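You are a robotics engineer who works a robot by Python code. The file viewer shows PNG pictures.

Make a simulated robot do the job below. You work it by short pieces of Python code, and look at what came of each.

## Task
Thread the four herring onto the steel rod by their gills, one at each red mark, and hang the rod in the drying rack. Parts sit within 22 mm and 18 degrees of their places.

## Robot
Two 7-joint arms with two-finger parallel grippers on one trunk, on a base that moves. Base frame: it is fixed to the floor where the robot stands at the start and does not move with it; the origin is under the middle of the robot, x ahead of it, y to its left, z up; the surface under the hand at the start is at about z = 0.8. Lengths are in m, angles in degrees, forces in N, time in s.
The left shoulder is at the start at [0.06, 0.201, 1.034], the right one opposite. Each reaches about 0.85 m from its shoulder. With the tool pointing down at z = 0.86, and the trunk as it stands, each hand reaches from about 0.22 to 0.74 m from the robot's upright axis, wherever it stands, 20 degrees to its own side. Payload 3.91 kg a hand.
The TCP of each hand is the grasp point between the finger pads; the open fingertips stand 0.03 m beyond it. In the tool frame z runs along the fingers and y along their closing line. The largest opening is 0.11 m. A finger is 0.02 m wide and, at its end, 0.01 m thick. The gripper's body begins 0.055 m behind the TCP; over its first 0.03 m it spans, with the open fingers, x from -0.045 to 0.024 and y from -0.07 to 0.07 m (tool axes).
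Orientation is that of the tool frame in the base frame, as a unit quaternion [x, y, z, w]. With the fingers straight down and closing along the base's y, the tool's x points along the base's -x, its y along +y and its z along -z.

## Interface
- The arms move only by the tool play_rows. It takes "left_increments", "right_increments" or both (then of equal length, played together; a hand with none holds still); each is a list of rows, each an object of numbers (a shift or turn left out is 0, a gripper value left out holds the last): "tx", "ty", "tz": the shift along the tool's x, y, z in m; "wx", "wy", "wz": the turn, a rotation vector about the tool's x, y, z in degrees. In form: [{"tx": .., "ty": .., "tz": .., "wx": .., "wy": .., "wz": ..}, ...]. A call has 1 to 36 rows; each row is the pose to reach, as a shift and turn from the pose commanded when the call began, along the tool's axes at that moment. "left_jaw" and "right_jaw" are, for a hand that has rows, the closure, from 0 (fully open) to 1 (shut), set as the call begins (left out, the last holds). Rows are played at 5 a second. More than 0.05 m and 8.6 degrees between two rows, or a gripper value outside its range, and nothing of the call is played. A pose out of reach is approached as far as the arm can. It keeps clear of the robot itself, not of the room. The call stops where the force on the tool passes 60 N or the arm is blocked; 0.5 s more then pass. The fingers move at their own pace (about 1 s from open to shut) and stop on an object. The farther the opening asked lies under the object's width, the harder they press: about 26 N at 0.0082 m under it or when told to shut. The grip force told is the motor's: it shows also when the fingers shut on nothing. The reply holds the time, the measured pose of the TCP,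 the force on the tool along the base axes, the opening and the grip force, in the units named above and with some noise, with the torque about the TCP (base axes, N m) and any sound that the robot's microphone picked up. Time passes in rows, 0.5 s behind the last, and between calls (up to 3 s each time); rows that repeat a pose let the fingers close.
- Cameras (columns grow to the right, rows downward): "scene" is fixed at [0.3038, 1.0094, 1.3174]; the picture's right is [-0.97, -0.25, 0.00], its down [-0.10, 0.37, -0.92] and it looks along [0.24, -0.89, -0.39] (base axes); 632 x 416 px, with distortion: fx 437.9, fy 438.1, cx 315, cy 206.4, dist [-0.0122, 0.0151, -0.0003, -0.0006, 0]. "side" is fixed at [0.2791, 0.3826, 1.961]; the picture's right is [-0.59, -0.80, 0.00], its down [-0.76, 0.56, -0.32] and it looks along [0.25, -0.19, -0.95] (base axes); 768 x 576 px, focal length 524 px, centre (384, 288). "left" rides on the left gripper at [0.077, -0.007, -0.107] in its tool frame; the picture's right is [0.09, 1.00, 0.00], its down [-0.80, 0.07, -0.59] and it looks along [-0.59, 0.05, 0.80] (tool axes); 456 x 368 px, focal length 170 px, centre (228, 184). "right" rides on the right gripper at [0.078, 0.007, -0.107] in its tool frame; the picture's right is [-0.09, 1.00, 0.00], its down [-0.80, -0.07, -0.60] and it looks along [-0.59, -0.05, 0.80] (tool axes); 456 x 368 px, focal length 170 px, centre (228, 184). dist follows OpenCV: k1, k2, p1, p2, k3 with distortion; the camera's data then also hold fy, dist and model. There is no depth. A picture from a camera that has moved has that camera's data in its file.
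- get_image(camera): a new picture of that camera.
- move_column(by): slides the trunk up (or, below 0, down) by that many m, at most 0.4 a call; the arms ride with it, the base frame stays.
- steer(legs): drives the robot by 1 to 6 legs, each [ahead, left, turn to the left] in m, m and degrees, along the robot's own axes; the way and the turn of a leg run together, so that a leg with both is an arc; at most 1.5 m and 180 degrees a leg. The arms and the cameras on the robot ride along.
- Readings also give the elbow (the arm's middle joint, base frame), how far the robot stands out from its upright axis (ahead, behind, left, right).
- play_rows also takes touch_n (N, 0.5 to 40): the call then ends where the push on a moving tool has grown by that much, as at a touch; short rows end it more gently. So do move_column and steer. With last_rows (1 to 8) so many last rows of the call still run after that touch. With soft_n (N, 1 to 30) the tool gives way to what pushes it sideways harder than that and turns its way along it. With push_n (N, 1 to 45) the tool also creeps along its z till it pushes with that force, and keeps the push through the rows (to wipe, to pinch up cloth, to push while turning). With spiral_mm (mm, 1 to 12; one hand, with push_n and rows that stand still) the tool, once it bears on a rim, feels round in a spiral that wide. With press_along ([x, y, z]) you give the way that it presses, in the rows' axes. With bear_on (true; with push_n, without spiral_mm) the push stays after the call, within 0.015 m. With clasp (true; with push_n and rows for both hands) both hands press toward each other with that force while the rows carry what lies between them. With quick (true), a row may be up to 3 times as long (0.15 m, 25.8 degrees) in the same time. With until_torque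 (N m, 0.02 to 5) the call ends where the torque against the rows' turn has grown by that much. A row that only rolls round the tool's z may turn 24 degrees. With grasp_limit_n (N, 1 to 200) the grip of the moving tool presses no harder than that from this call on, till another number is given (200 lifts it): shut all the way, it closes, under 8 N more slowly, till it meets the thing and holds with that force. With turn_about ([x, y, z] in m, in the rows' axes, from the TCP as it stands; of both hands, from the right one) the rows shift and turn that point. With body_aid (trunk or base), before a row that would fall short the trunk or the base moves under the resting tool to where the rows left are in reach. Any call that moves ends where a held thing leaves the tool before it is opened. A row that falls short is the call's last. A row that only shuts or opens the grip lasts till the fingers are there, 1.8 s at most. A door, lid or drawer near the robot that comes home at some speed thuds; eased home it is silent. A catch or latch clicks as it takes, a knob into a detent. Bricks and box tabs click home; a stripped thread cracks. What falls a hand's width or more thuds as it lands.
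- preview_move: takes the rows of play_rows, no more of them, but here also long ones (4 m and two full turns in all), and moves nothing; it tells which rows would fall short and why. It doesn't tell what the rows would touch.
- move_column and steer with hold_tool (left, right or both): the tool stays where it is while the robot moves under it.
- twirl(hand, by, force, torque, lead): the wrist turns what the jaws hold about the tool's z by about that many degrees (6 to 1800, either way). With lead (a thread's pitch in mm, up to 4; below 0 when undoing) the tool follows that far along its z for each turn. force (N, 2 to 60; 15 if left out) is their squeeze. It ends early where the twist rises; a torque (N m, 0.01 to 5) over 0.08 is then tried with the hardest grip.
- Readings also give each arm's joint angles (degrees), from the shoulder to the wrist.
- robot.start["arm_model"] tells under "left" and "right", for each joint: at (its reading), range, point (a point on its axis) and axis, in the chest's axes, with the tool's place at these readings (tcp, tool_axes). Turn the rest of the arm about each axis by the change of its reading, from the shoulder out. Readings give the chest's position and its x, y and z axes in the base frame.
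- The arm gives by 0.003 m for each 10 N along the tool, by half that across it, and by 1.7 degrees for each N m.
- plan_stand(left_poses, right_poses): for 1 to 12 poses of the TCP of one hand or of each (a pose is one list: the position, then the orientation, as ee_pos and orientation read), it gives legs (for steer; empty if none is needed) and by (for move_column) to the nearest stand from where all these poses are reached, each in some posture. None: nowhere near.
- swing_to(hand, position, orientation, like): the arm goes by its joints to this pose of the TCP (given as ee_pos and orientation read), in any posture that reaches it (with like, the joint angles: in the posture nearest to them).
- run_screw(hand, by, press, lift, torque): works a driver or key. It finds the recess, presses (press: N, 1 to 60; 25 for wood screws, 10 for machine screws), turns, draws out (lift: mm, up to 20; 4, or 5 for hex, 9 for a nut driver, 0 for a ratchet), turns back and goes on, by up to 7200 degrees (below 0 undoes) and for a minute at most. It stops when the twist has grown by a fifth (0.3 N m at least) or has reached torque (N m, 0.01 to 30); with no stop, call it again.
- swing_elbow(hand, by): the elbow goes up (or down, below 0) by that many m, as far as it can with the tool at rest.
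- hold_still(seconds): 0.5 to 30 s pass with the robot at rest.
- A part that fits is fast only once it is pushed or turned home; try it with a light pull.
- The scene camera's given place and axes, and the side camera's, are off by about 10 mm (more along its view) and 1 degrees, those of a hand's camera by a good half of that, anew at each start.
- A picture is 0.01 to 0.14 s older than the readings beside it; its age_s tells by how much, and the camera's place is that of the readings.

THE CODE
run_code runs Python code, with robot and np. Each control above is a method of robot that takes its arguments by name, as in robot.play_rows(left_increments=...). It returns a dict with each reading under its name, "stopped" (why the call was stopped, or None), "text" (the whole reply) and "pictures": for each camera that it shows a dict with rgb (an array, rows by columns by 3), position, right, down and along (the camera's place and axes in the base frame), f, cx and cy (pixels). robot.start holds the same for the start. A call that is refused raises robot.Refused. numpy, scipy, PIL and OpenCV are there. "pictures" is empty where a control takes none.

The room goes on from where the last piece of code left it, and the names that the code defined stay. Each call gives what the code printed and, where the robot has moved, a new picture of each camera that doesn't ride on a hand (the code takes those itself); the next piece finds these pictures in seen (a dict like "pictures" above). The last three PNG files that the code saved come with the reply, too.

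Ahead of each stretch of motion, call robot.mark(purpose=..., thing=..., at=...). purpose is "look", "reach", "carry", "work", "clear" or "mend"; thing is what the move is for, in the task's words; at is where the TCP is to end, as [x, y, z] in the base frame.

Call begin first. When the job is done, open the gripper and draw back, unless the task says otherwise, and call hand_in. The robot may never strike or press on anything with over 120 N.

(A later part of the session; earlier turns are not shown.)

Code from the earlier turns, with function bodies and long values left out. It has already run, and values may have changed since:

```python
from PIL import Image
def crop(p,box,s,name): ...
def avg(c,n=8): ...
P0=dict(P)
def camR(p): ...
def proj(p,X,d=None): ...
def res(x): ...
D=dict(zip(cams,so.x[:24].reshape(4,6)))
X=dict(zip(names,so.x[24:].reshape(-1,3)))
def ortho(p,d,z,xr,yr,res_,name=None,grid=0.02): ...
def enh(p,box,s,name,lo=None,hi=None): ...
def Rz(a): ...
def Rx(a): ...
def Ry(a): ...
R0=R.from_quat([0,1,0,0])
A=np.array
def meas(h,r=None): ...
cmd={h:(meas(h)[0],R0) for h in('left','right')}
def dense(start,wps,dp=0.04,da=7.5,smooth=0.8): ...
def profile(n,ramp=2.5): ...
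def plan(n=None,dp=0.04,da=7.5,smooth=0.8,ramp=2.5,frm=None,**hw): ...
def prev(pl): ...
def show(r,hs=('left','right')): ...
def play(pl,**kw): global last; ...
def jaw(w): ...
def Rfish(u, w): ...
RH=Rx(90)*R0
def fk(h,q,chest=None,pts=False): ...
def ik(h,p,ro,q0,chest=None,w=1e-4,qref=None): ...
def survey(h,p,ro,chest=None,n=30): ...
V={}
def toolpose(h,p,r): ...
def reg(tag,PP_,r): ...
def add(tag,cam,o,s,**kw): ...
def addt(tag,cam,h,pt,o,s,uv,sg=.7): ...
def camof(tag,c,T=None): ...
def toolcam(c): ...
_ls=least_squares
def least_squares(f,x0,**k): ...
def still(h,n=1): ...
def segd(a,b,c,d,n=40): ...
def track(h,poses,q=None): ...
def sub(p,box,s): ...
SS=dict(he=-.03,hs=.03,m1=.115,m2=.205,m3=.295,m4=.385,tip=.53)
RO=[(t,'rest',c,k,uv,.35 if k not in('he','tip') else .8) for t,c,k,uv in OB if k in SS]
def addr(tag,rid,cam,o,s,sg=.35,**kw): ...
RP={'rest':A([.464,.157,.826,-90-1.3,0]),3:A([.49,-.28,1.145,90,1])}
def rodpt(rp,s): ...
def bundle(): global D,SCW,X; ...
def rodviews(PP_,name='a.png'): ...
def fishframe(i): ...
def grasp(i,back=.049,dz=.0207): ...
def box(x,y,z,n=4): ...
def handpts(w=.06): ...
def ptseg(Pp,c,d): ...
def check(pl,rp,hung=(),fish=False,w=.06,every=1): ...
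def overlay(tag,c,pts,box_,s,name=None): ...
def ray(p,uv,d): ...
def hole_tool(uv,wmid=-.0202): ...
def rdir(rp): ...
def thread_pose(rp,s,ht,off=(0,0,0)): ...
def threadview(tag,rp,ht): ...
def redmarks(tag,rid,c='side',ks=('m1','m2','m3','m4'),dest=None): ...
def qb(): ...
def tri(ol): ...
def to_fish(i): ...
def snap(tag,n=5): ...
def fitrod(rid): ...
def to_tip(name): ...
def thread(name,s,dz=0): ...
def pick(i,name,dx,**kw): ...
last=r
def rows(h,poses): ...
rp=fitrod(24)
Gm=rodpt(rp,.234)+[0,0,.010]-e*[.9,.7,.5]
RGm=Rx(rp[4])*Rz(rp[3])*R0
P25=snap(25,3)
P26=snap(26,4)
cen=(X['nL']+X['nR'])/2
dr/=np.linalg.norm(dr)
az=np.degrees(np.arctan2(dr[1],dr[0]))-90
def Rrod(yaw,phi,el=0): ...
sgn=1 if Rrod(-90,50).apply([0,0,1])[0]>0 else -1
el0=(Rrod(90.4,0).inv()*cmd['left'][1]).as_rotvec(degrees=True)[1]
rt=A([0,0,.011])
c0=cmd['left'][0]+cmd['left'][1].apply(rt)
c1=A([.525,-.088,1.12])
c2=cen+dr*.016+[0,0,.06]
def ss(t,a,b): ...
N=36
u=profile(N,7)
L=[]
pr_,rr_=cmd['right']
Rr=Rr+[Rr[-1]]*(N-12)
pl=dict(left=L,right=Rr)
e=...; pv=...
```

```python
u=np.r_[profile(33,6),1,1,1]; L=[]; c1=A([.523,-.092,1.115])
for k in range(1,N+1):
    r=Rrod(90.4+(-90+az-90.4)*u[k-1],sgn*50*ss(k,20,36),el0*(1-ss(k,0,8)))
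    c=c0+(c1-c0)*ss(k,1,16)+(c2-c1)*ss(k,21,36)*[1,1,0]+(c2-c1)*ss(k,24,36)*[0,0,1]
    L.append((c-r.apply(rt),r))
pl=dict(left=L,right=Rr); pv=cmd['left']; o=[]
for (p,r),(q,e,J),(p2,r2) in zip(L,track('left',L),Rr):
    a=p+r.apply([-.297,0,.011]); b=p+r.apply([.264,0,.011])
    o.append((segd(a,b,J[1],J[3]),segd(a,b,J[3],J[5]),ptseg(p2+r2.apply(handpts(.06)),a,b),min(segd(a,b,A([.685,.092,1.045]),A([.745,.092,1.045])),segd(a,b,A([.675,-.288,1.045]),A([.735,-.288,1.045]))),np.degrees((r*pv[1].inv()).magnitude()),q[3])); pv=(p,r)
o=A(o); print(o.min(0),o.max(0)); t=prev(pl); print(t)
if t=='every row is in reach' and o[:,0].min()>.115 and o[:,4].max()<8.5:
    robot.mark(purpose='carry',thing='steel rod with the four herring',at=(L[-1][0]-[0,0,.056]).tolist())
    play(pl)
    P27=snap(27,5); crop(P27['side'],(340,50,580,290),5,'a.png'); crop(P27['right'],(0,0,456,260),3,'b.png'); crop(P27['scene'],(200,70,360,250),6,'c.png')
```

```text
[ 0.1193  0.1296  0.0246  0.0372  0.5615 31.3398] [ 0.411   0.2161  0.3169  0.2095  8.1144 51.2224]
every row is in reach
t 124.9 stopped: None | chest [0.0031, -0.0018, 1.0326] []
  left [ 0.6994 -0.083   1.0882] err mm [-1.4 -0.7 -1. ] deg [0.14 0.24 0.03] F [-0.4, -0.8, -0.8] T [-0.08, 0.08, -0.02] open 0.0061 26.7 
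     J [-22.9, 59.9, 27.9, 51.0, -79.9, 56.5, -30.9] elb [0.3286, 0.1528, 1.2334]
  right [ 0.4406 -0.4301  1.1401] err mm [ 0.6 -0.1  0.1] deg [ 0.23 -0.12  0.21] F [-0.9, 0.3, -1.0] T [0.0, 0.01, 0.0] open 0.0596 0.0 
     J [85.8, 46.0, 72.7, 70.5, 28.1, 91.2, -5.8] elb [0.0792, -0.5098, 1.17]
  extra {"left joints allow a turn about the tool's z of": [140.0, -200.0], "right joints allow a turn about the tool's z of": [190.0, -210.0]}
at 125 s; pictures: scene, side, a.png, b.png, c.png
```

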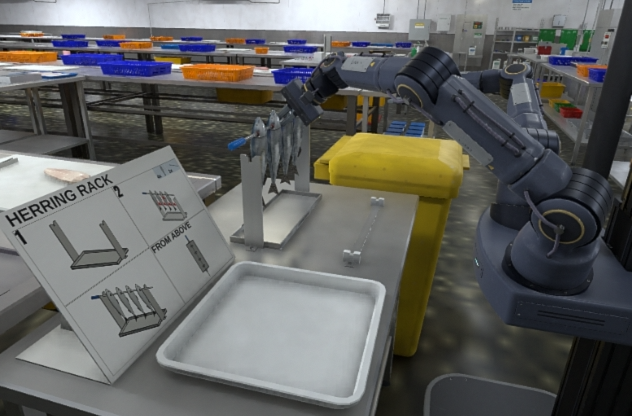

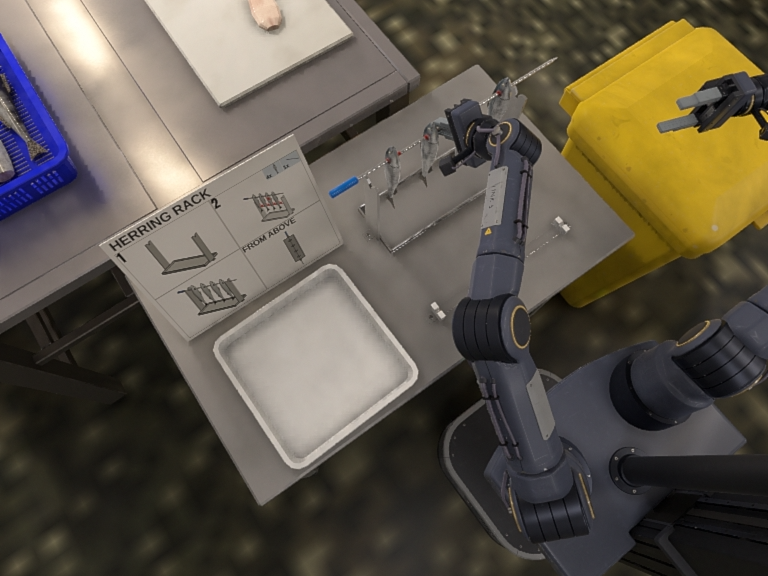

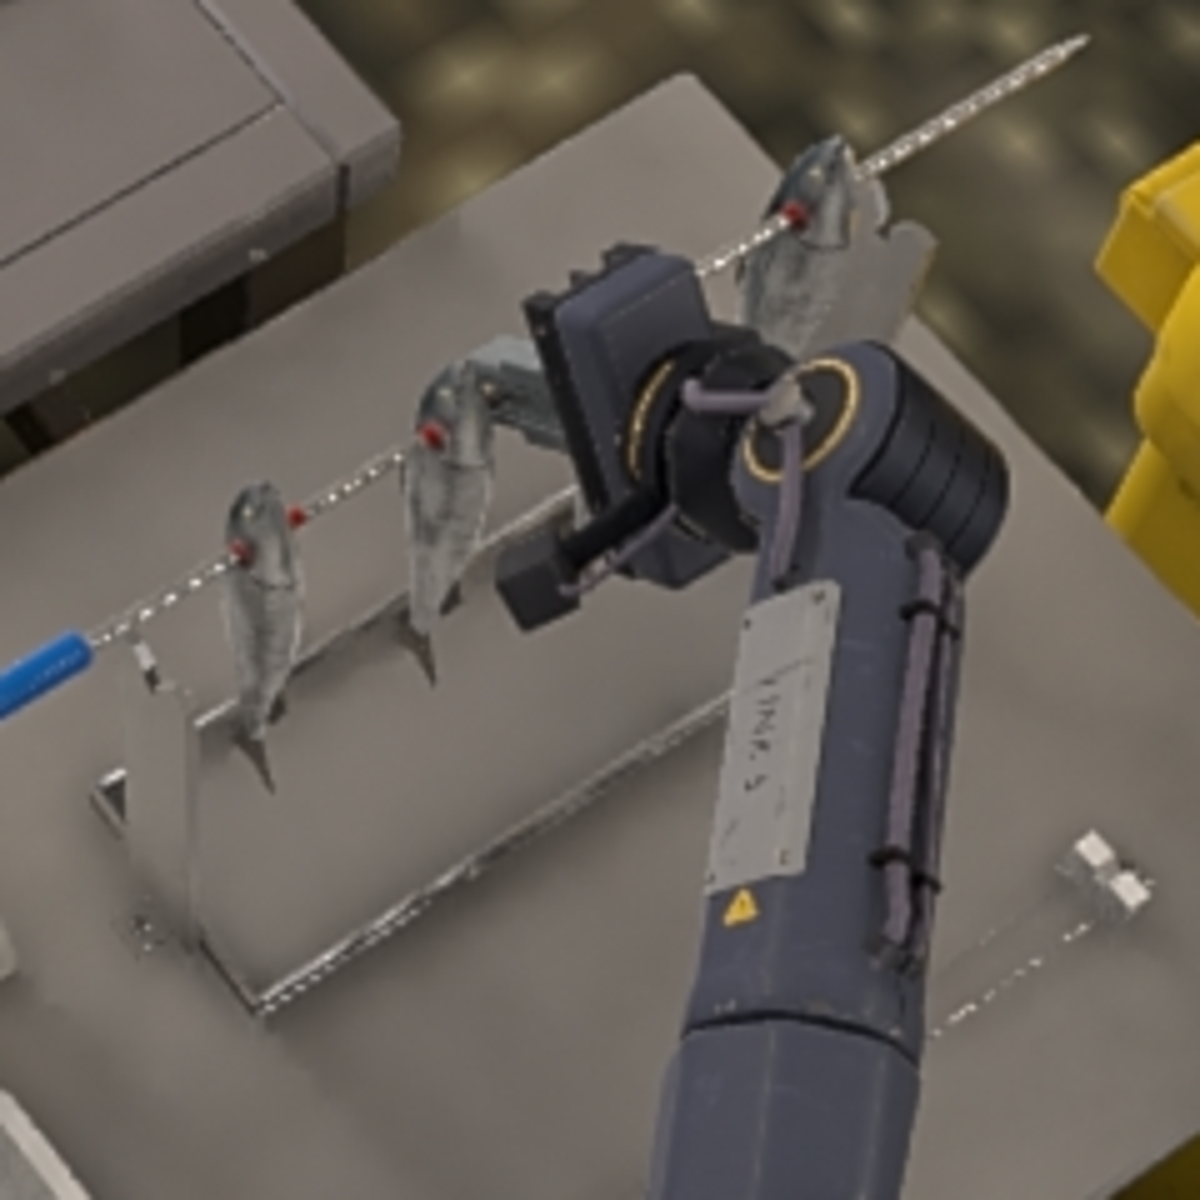

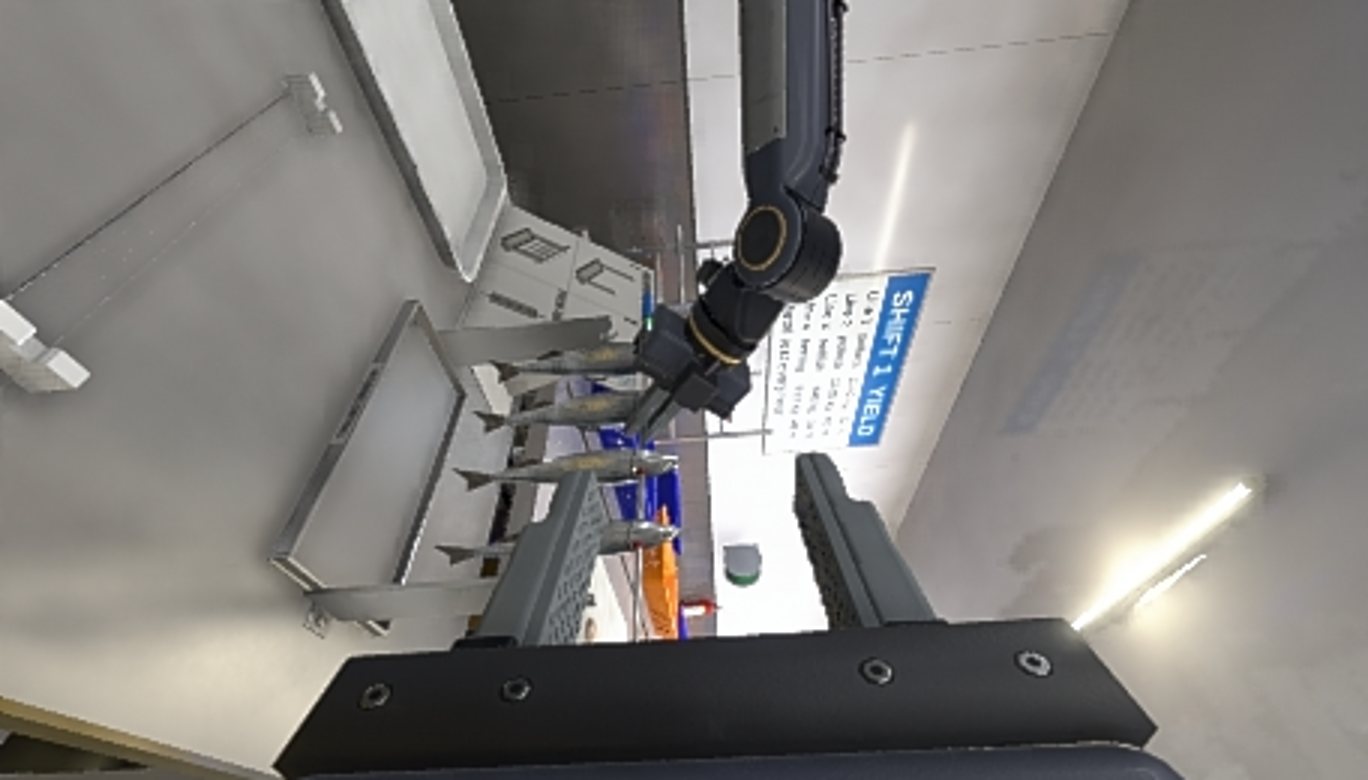

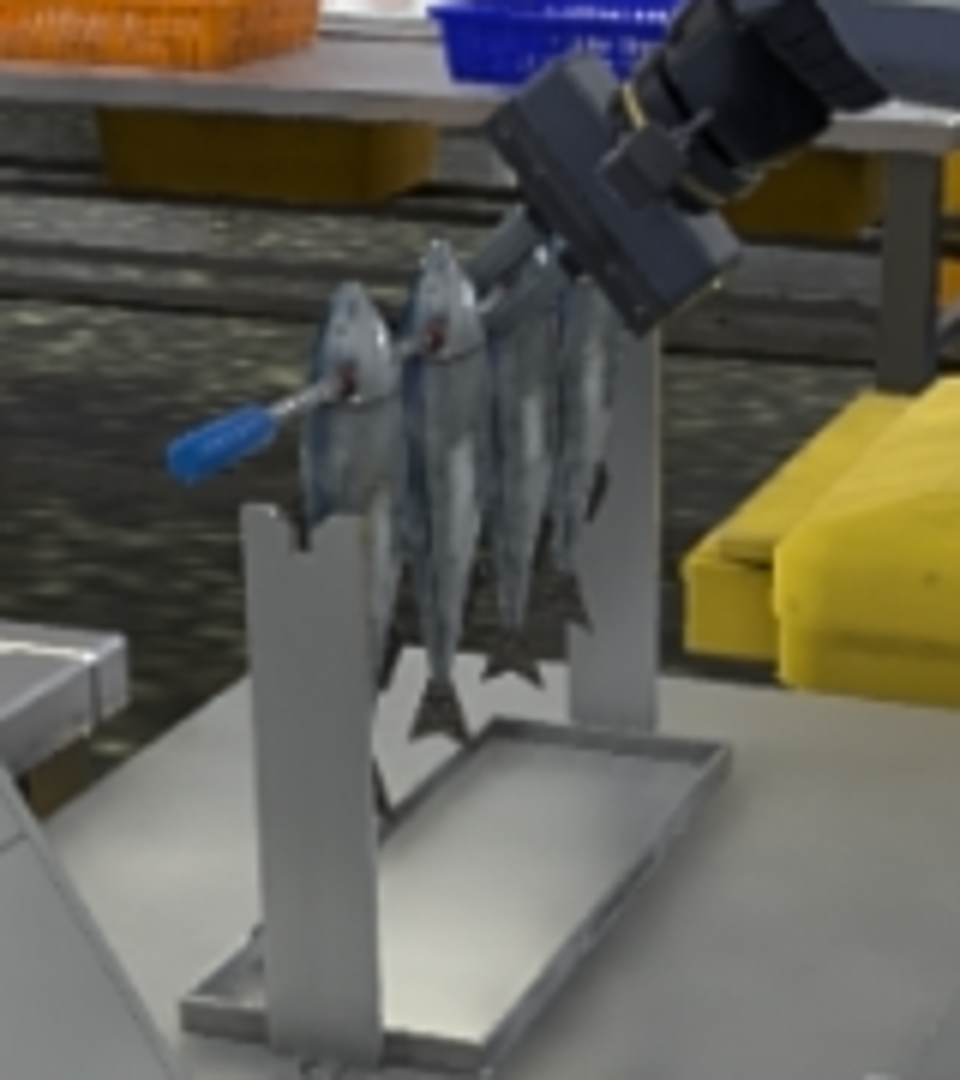

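```python
T=V[27]['T']['left']; hc=T[0]+T[1].apply([.234,0,.011]); RP[27]=np.r_[hc,-90+az,0]; print(RP[27])
addr(27,27,'side',(340,50),5,tip=(1092,36),hs=(88,647),m1a=(231,557),m1b=(305,512),m2a=(421,441),m4a=(783,220))
addr(27,27,'scene',(200,70),6,.5,he=(184,463),hs=(260,420),m1a=(342,383),m2a=(430,340))
def fitrod(rid,sp=.0007):
    l=[o for o in RO if o[1]==rid]; x0=RP[rid].copy()
    def f(x): return np.r_[np.concatenate([(proj(camof(t,c),rodpt(x,.531 if k=='tip' else SS[k]),D[c])-uv)/sg for t,_,c,k,uv,sg in l]),(rodpt(x,.234)-rodpt(x0,.234))/sp]
    s=_ls(f,x0,x_scale=[.001]*3+[.1]*2); RP[rid]=s.x; print('rod',s.x,'res',s.fun.round(1)); return s.x
rp=fitrod(27,.003); print(rodpt(rp,.06),X['nL'],rodpt(rp,.44),X['nR'])
im=Image.new('RGB',(1600,1000))
for i,(t,c,k) in enumerate([(0,'scene','nL'),(0,'scene','nR'),(0,'side','nL'),(0,'side','nR'),(17,'left','nR'),(13,'left','nR'),(3,'left','nL'),(27,'right','nL')]):
    uv=proj(camof(t,c),X[k],D[c]).round().astype(int); b=(uv[0]-12,uv[1]-16,uv[0]+13,uv[1]+14); print(t,c,k,b)
    im.paste(overlay(t,c,[X[k]],b,16),(400*(i%4),500*(i//4)))
im.save('a.png')
```

```text
[  0.7156   0.15     1.0819 -91.6605   0.    ]
rod [  0.7161   0.1501   1.0798 -91.5671   0.0012] res [-1.  -0.4 -1.6 -0.1  2.7 -1.  -2.5  2.2  2.1 -0.4  1.3  0.5  0.2 -0.4  0.1  0.9 -1.2 -0.2 -1.2 -1.1  0.3  0.  -0.7]
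[0.7144 0.0901 1.0798] [0.7143 0.091  1.0228] [ 0.704  -0.2898  1.0798] [ 0.7033 -0.288   1.0214]
0 scene nL (np.int64(238), np.int64(146), np.int64(263), np.int64(176))
0 scene nR (np.int64(291), np.int64(113), np.int64(316), np.int64(143))
0 side nL (np.int64(359), np.int64(171), np.int64(384), np.int64(201))
0 side nR (np.int64(505), np.int64(81), np.int64(530), np.int64(111))
17 left nR (np.int64(130), np.int64(185), np.int64(155), np.int64(215))
13 left nR (np.int64(111), np.int64(193), np.int64(136), np.int64(223))
3 left nL (np.int64(423), np.int64(10), np.int64(448), np.int64(40))
27 right nL (np.int64(189), np.int64(95), np.int64(214), np.int64(125))
at 125 s; pictures: a.png
```

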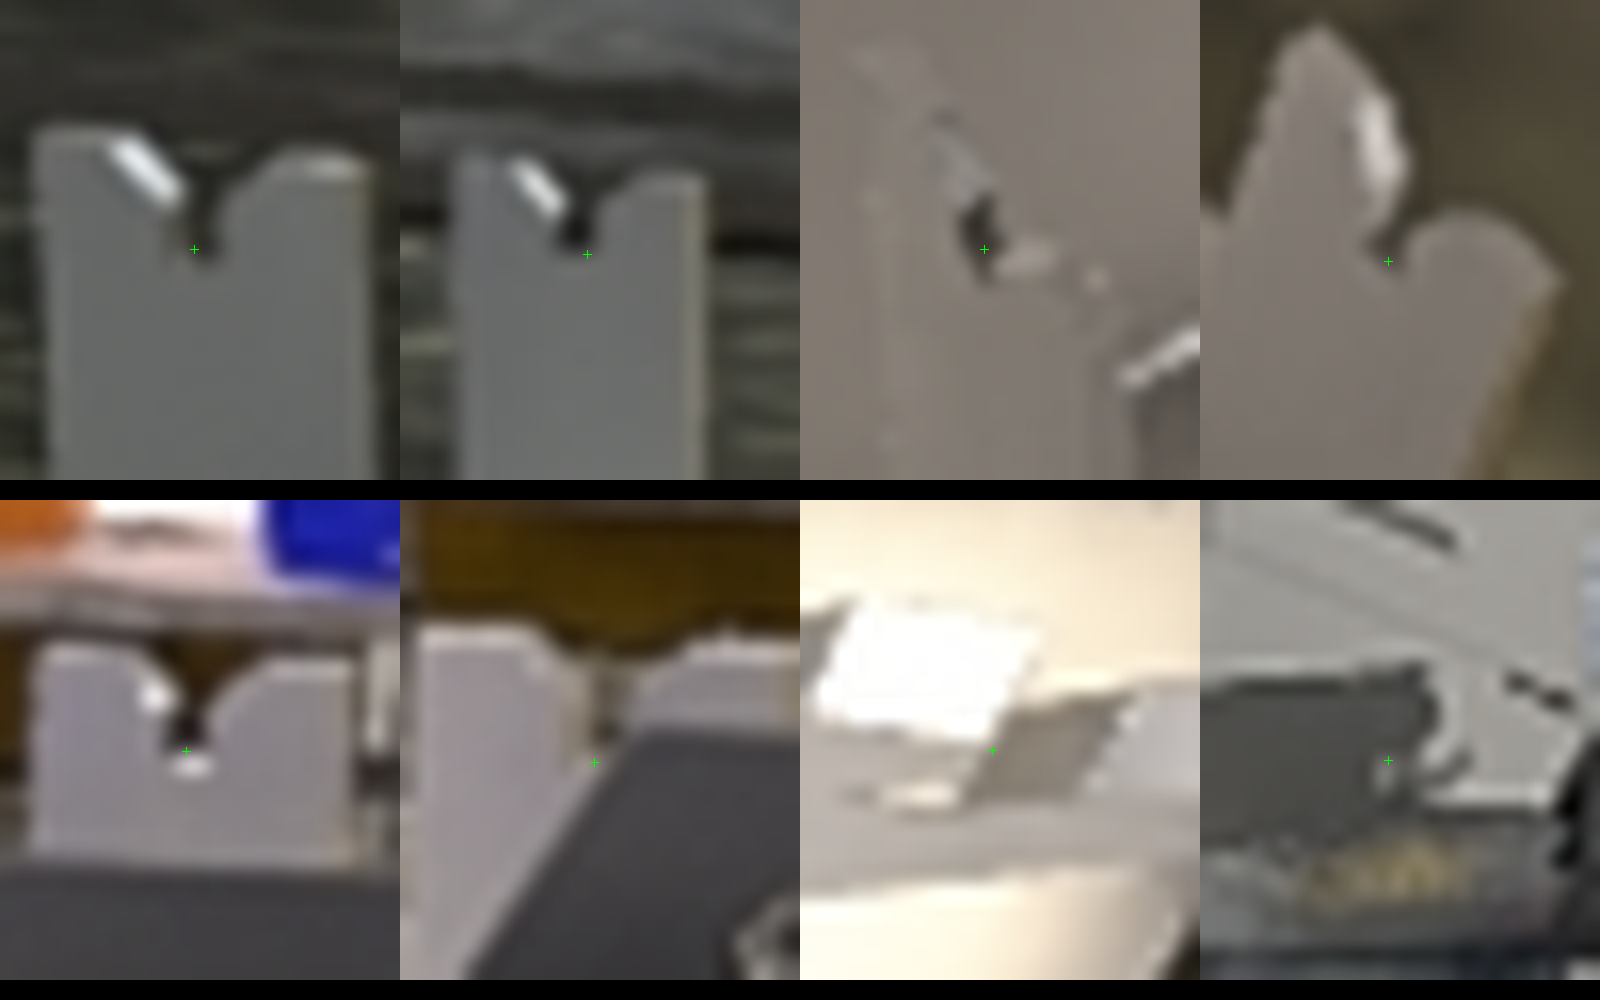

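```python
p,q=cmd['left']; pE=p+[-.0002,.0008,-.0595]
robot.mark(purpose='carry',thing='steel rod with the four herring',at=pE.tolist())
play(plan(dp=.009,ramp=2,left=[(pE+[0,0,.024],q)]))
play(plan(dp=.004,ramp=1.5,left=[(pE,q)]),touch_n=7)
P28=snap(28,5); crop(P28['side'],(330,50,570,290),5,'a.png'); crop(P28['right'],(130,80,260,230),7,'b.png'); crop(P28['scene'],(210,95,330,215),9,'c.png')
```

```text
t 126.5 stopped: None | chest [0.0031, -0.0018, 1.0326] []
  left [ 0.6996 -0.0799  1.0534] err mm [-1.   1.6 -0.3] deg [0.14 0.24 0.03] F [0.0, -0.1, 0.1] T [0.0, 0.06, 0.01] open 0.0061 26.3 
     J [-21.8, 60.5, 25.6, 55.6, -82.1, 52.9, -25.7] elb [0.3333, 0.1573, 1.2253]
  right [ 0.4407 -0.4301  1.1401] err mm [ 0.7 -0.1  0.1] deg [ 0.23 -0.12  0.21] F [0.3, -0.8, -0.4] T [-0.02, 0.0, 0.0] open 0.0596 0.0 
     J [85.8, 46.0, 72.7, 70.5, 28.1, 91.2, -5.8] elb [0.0792, -0.5098, 1.17]
  extra {"left joints allow a turn about the tool's z of": [140.0, -200.0]}
t 128.4 stopped: None | chest [0.002, -0.0009, 1.0328] []
  left [ 0.7    -0.0805  1.0336] err mm [-0.6  1.   3.9] deg [ 0.03 -0.01  0.07] F [-1.5, 2.4, 1.7] T [-0.04, -0.03, 0.01] open 0.0061 26.0 
     J [-21.6, 61.4, 23.9, 57.6, -83.9, 50.6, -22.2] elb [0.3387, 0.1512, 1.2249]
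  right [ 0.4403 -0.4299  1.1403] err mm [0.3 0.1 0.3] deg [ 0.23 -0.12  0.21] F [0.1, 0.3, 0.2] T [0.01, 0.02, -0.01] open 0.0596 0.1 
     J [85.7, 46.0, 72.7, 70.4, 28.0, 91.2, -5.8] elb [0.0792, -0.5098, 1.17]
  extra {"left joints allow a turn about the tool's z of": [150.0, -190.0]}
at 128 s; pictures: scene, side, a.png, b.png, c.png
```

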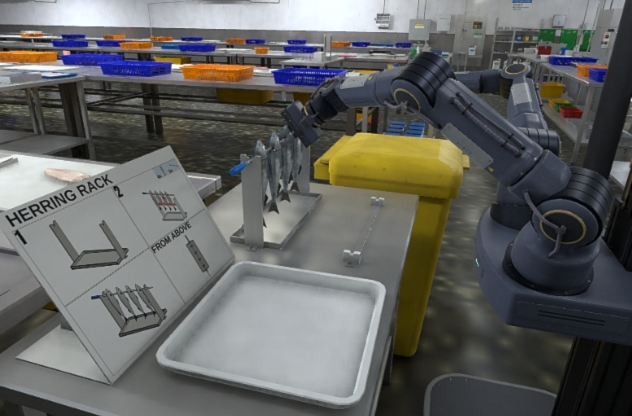

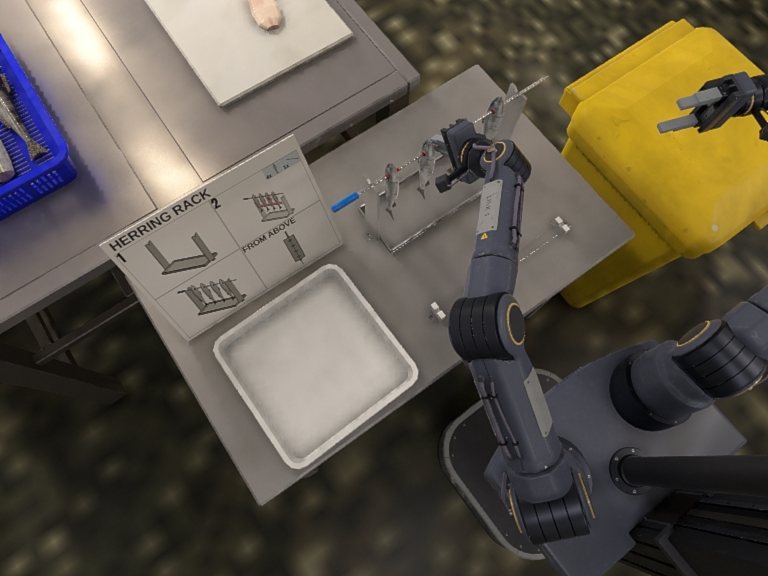

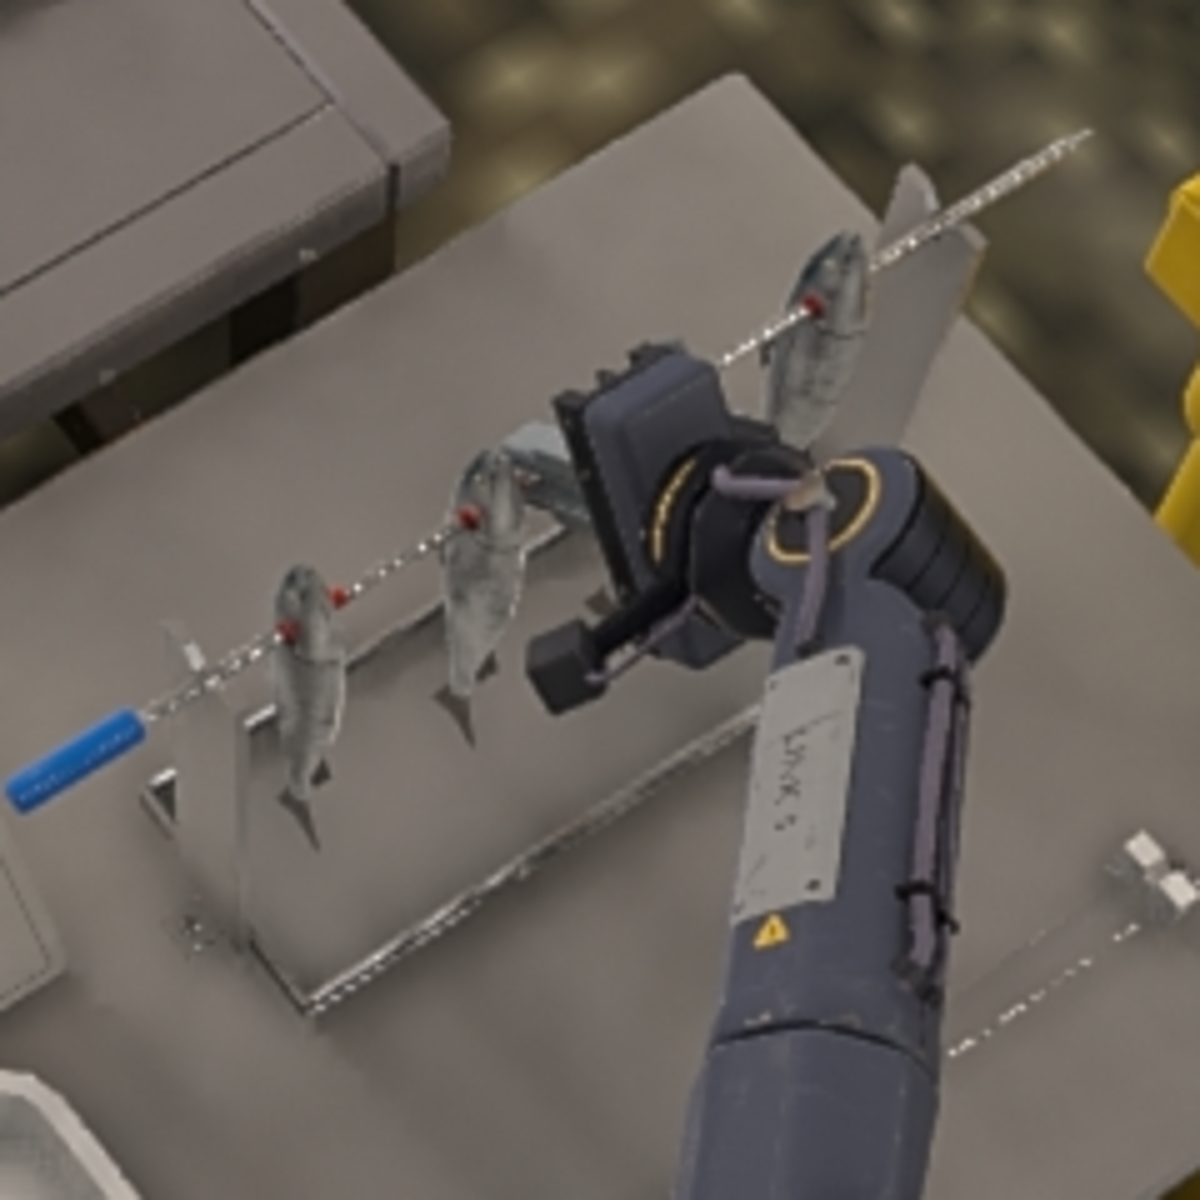

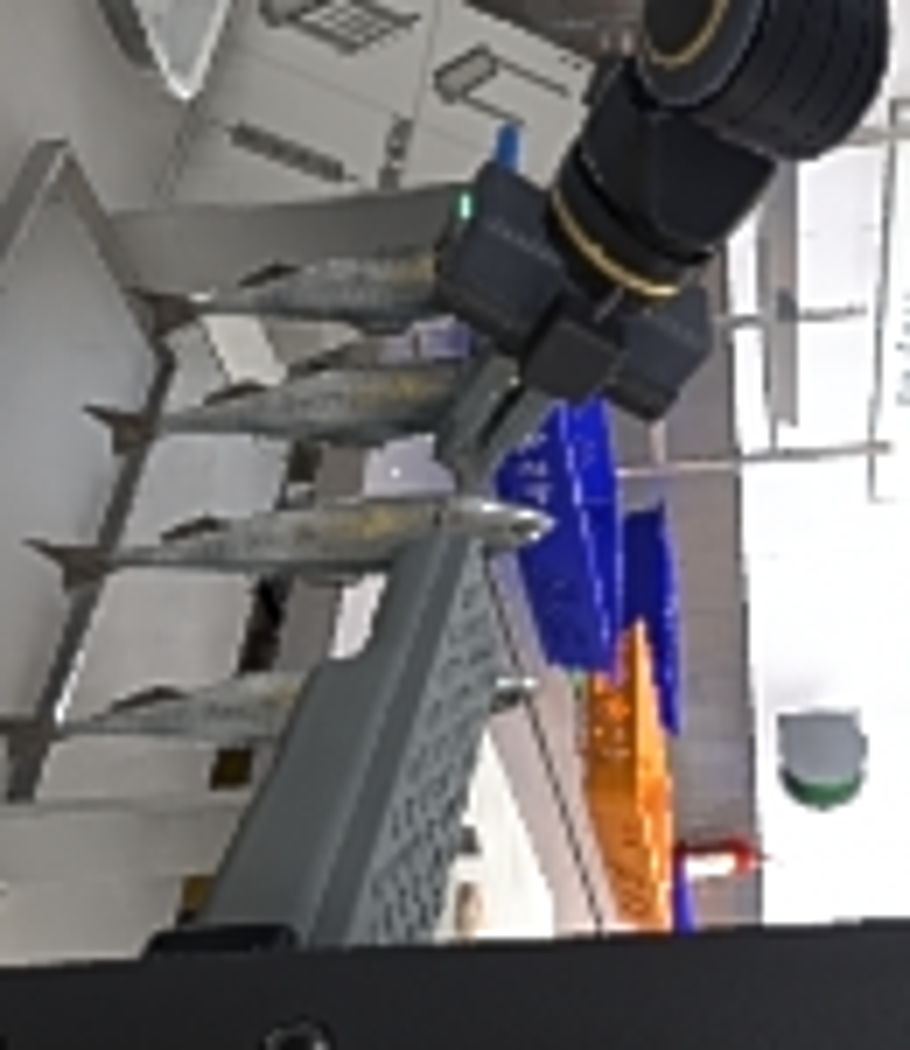

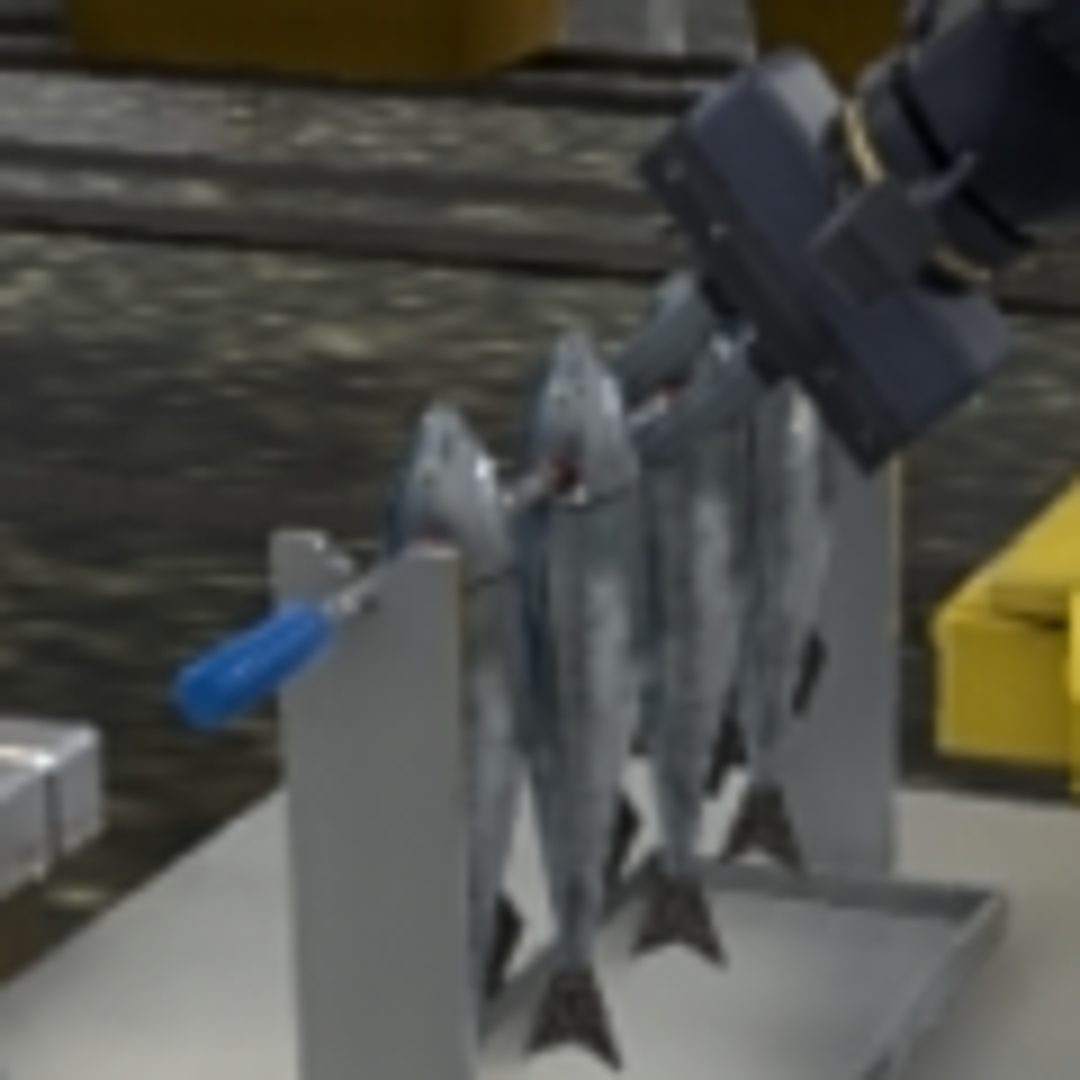

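```python
p,q=cmd['left']; pB=A([.55,.02,1.16])
robot.mark(purpose='clear',thing='steel rod with the four herring',at=pB.tolist())
play(still('left'),left_jaw=jaw(.045))
pl=plan(dp=.025,ramp=3,left=[(p+q.apply([-.004,0,-.075]),q),(pB,Ry(15)*q)]); t=prev(pl); print(t)
if t=='every row is in reach': play(pl)
P29=snap(29,8); crop(P29['side'],(320,60,570,270),5,'a.png'); crop(P29['left'],(0,0,456,240),3,'b.png'); crop(P29['scene'],(215,105,335,255),8,'c.png')
```

```text
t 129.9 stopped: None | chest [0.0025, -0.0025, 1.0333] []
  left [ 0.7008 -0.0809  1.0304] err mm [0.2 0.6 0.7] deg [0.1  0.06 0.1 ] F [0.1, 1.1, 0.1] T [-0.03, 0.03, -0.02] open 0.045 0.1 
     J [-20.9, 62.1, 25.4, 57.7, -85.5, 51.1, -21.8] elb [0.3393, 0.156, 1.2187]
  right [ 0.4405 -0.4301  1.1401] err mm [ 0.5 -0.1  0.1] deg [ 0.23 -0.12  0.21] F [0.3, -0.3, -1.4] T [0.02, -0.01, -0.02] open 0.0596 0.1 
     J [85.7, 46.1, 72.7, 70.4, 28.0, 91.1, -5.9] elb [0.0792, -0.5098, 1.17]
  extra {'left_mean force': [-0.06, 0.08, 0.78], 'right_mean force': [0.15, 0.09, -0.09], "left joints allow a turn about the tool's z of": [150.0, -190.0]}
every row is in reach
t 133.0 stopped: None | chest [0.0011, -0.0019, 1.0328] []
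  left [0.5491 0.0207 1.1591] err mm [-0.9  0.7 -0.9] deg [ 0.02 -0.15 -0.05] F [-0.5, 0.4, 0.0] T [0.0, 0.0, -0.04] open 0.045 0.0 
     J [-11.5, 31.3, 37.6, 78.6, -59.3, 69.2, -36.0] elb [0.2324, 0.2705, 1.317]
  right [ 0.4406 -0.4301  1.1402] err mm [ 0.6 -0.1  0.2] deg [ 0.23 -0.12  0.21] F [0.3, 0.3, 0.6] T [0.02, 0.03, -0.02] open 0.0596 0.0 
     J [85.6, 46.1, 72.6, 70.2, 28.0, 91.2, -5.7] elb [0.0785, -0.5098, 1.1704]
  extra {"left joints allow a turn about the tool's z of": [140.0, -220.0]}
at 133 s; pictures: scene, side, a.png, b.png, c.png
```

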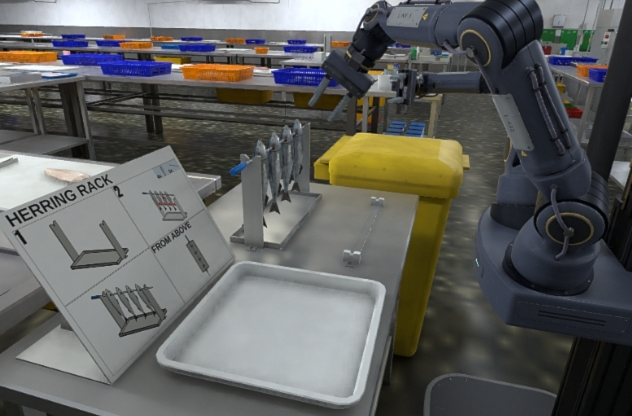

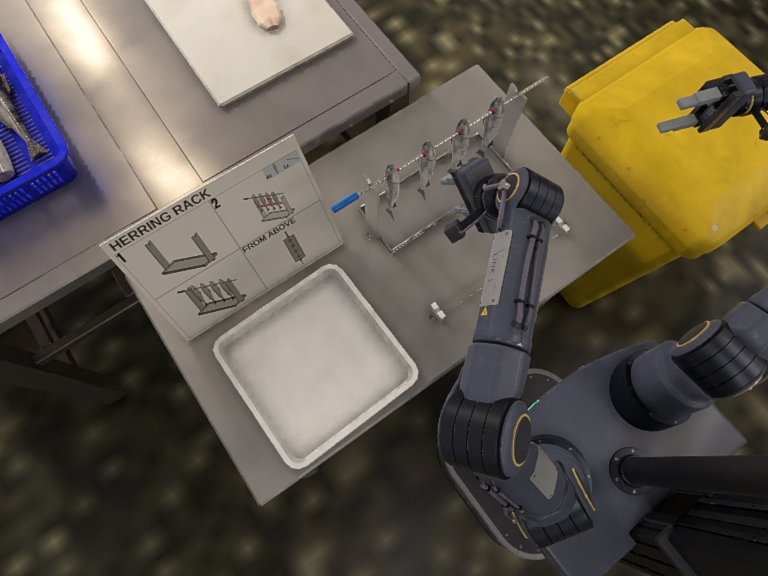

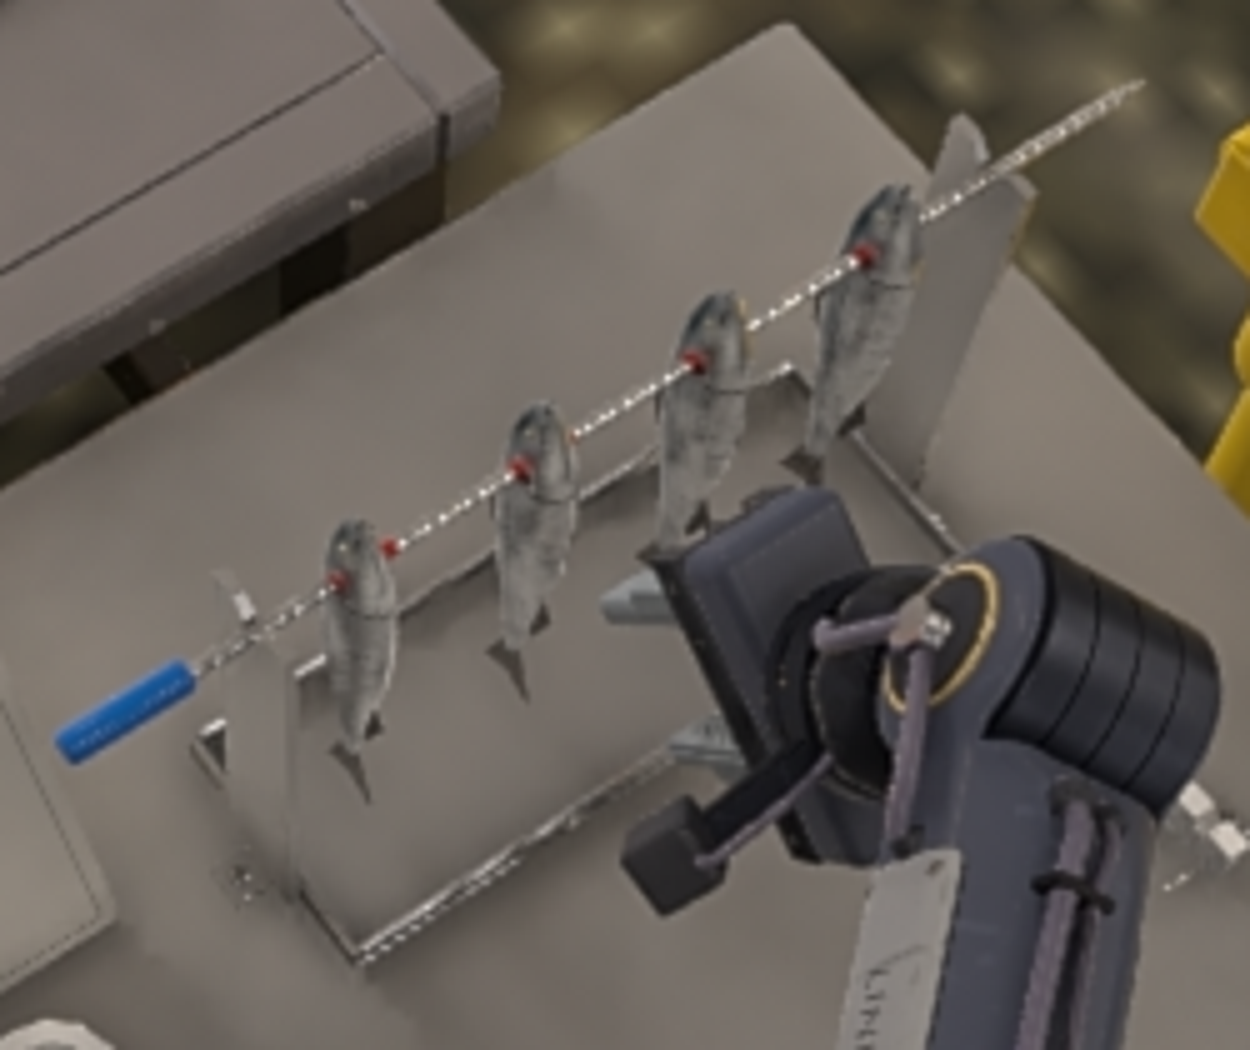

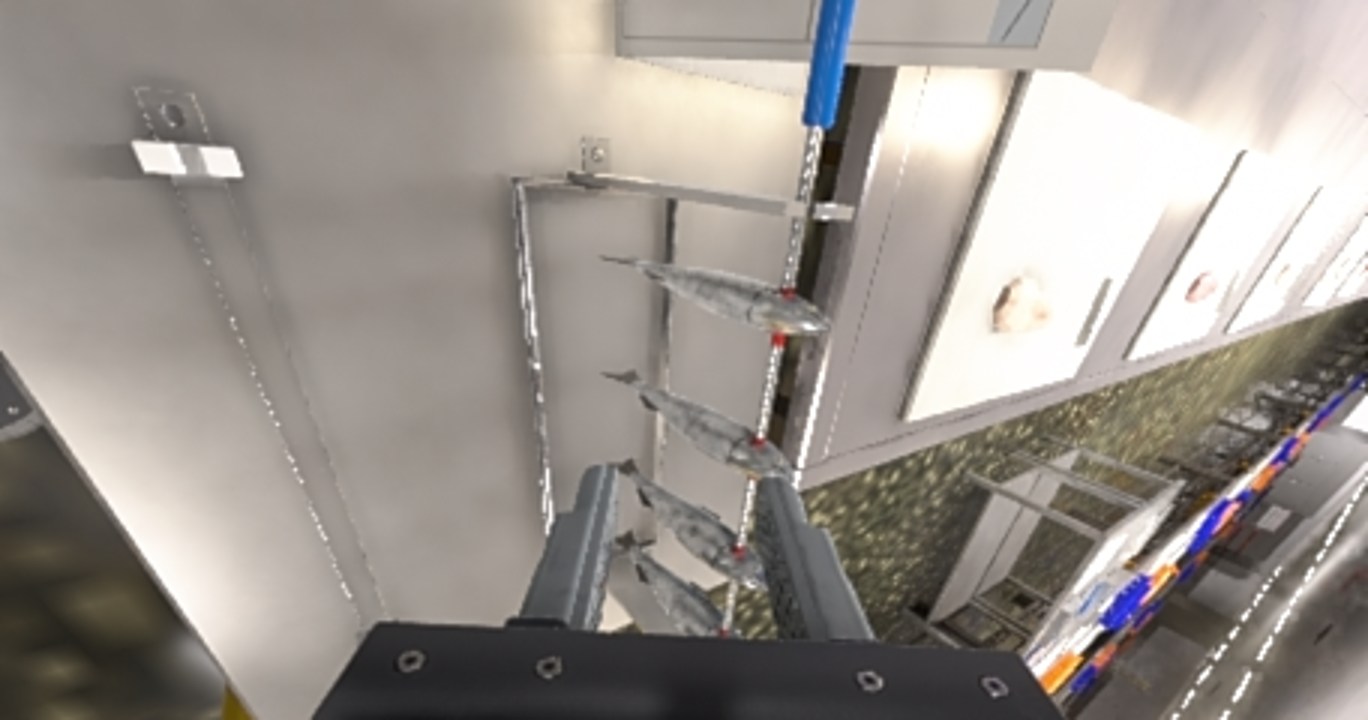

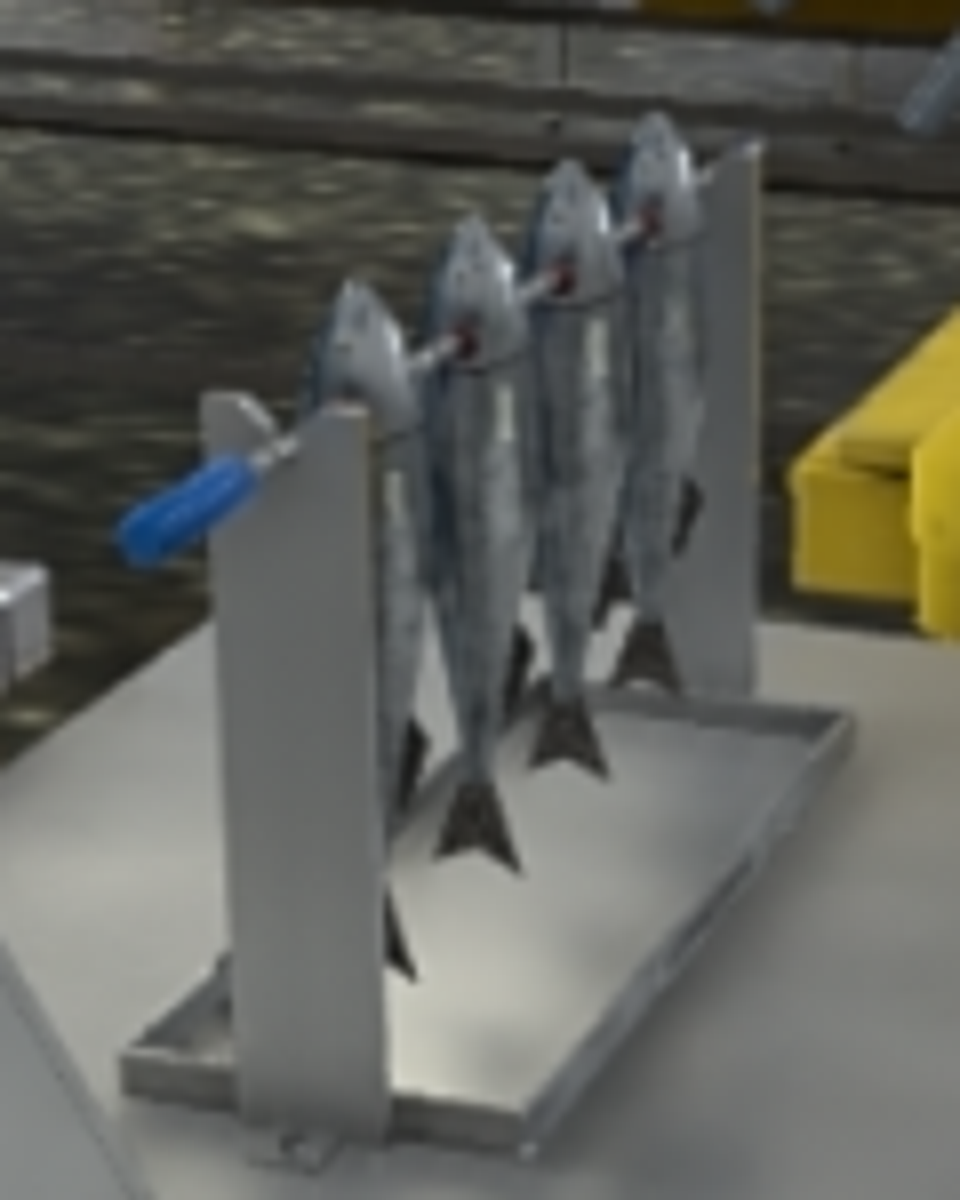

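```python
RP[29]=RP[27]+[0,.002,-.055,0,0]
addr(29,29,'side',(320,60),5,tip=(1147,81),hs=(189,673),he=(62,752),m1a=(331,586),m1b=(399,544),m2a=(510,475),m3a=(684,368),m4a=(852,262))
addr(29,29,'scene',(215,105),8,.5,he=(138,543),hs=(240,478))
addr(29,29,'left',(0,0),3,.7,hs=(818,126),m1a=(789,288),m1b=(778,347))
rp=fitrod(29,.004); d=rdir(rp)
print('marks centre - rack centre',rodpt(rp,.25)-cen)
sd=lambda v:(29,'side',A([320,60])+A(v)/5); sc=lambda v:(29,'scene',A([215,105])+A(v)/8)
for k,(n1,n2,t1,t2) in enumerate([((357,521),(352,281),(369,802),(417,984)),((543,403),(472,215),(527,701),(523,878)),((724,292),(569,159),None,None),((900,184),(656,111),None,None)]):
    n=tri([sd(n1),sc(n2)]); print(k+1,'nose - mark',((n-rodpt(rp,.115+.09*k))*1e3).round(0),'' if t1 is None else ('near tail tip - mark',((tri([sd(t1),sc(t2)])-rodpt(rp,.115+.09*k))*1e3).round(0)))
df=np.abs(P29['side']['rgb'].astype(int)-P0['side']['rgb']).max(2); Image.fromarray(np.clip(df*4,0,255).astype(np.uint8)).save('a.png')
```

```text
rod [  0.7145   0.1528   1.025  -91.4003  -0.0399] res [-0.7  0.3 -0.2  0.1  0.5 -0.6  0.4 -0.7 -3.3  1.5  0.7 -0.7  0.8 -1.1  1.5 -0.3  0.4 -1.2 -0.7 -0.4 -1.2  0.2 -1.4 -0.6 -1.1 -1.7 -0.2  0.2  0. ]
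marks centre - rack centre [-0.0003  0.0013  0.0027]
1 nose - mark [-0.  4. 38.] ('near tail tip - mark', array([ -14.,    3., -193.]))
2 nose - mark [-1.  2. 39.] ('near tail tip - mark', array([ -14.,   -1., -194.]))
3 nose - mark [-0.  2. 39.] 
4 nose - mark [-0.  1. 39.]
at 133 s; pictures: a.png
```

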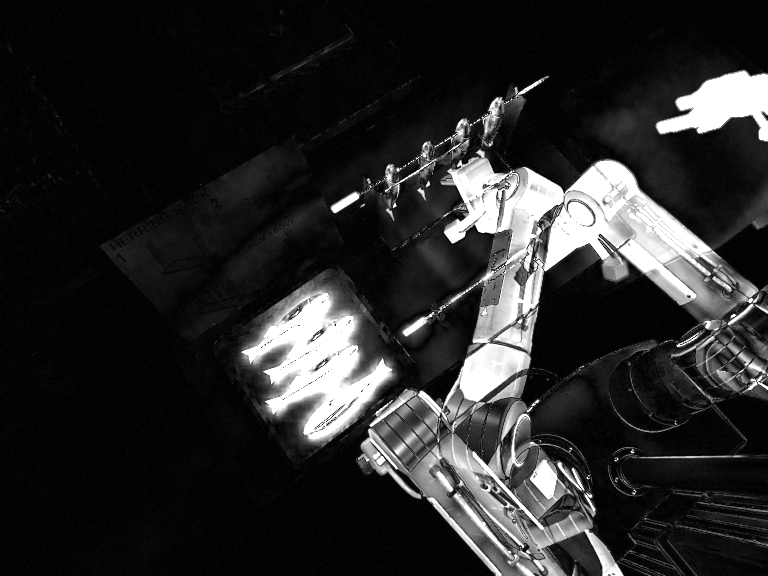

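Request:
hand_in()

```text
Handed in.
```

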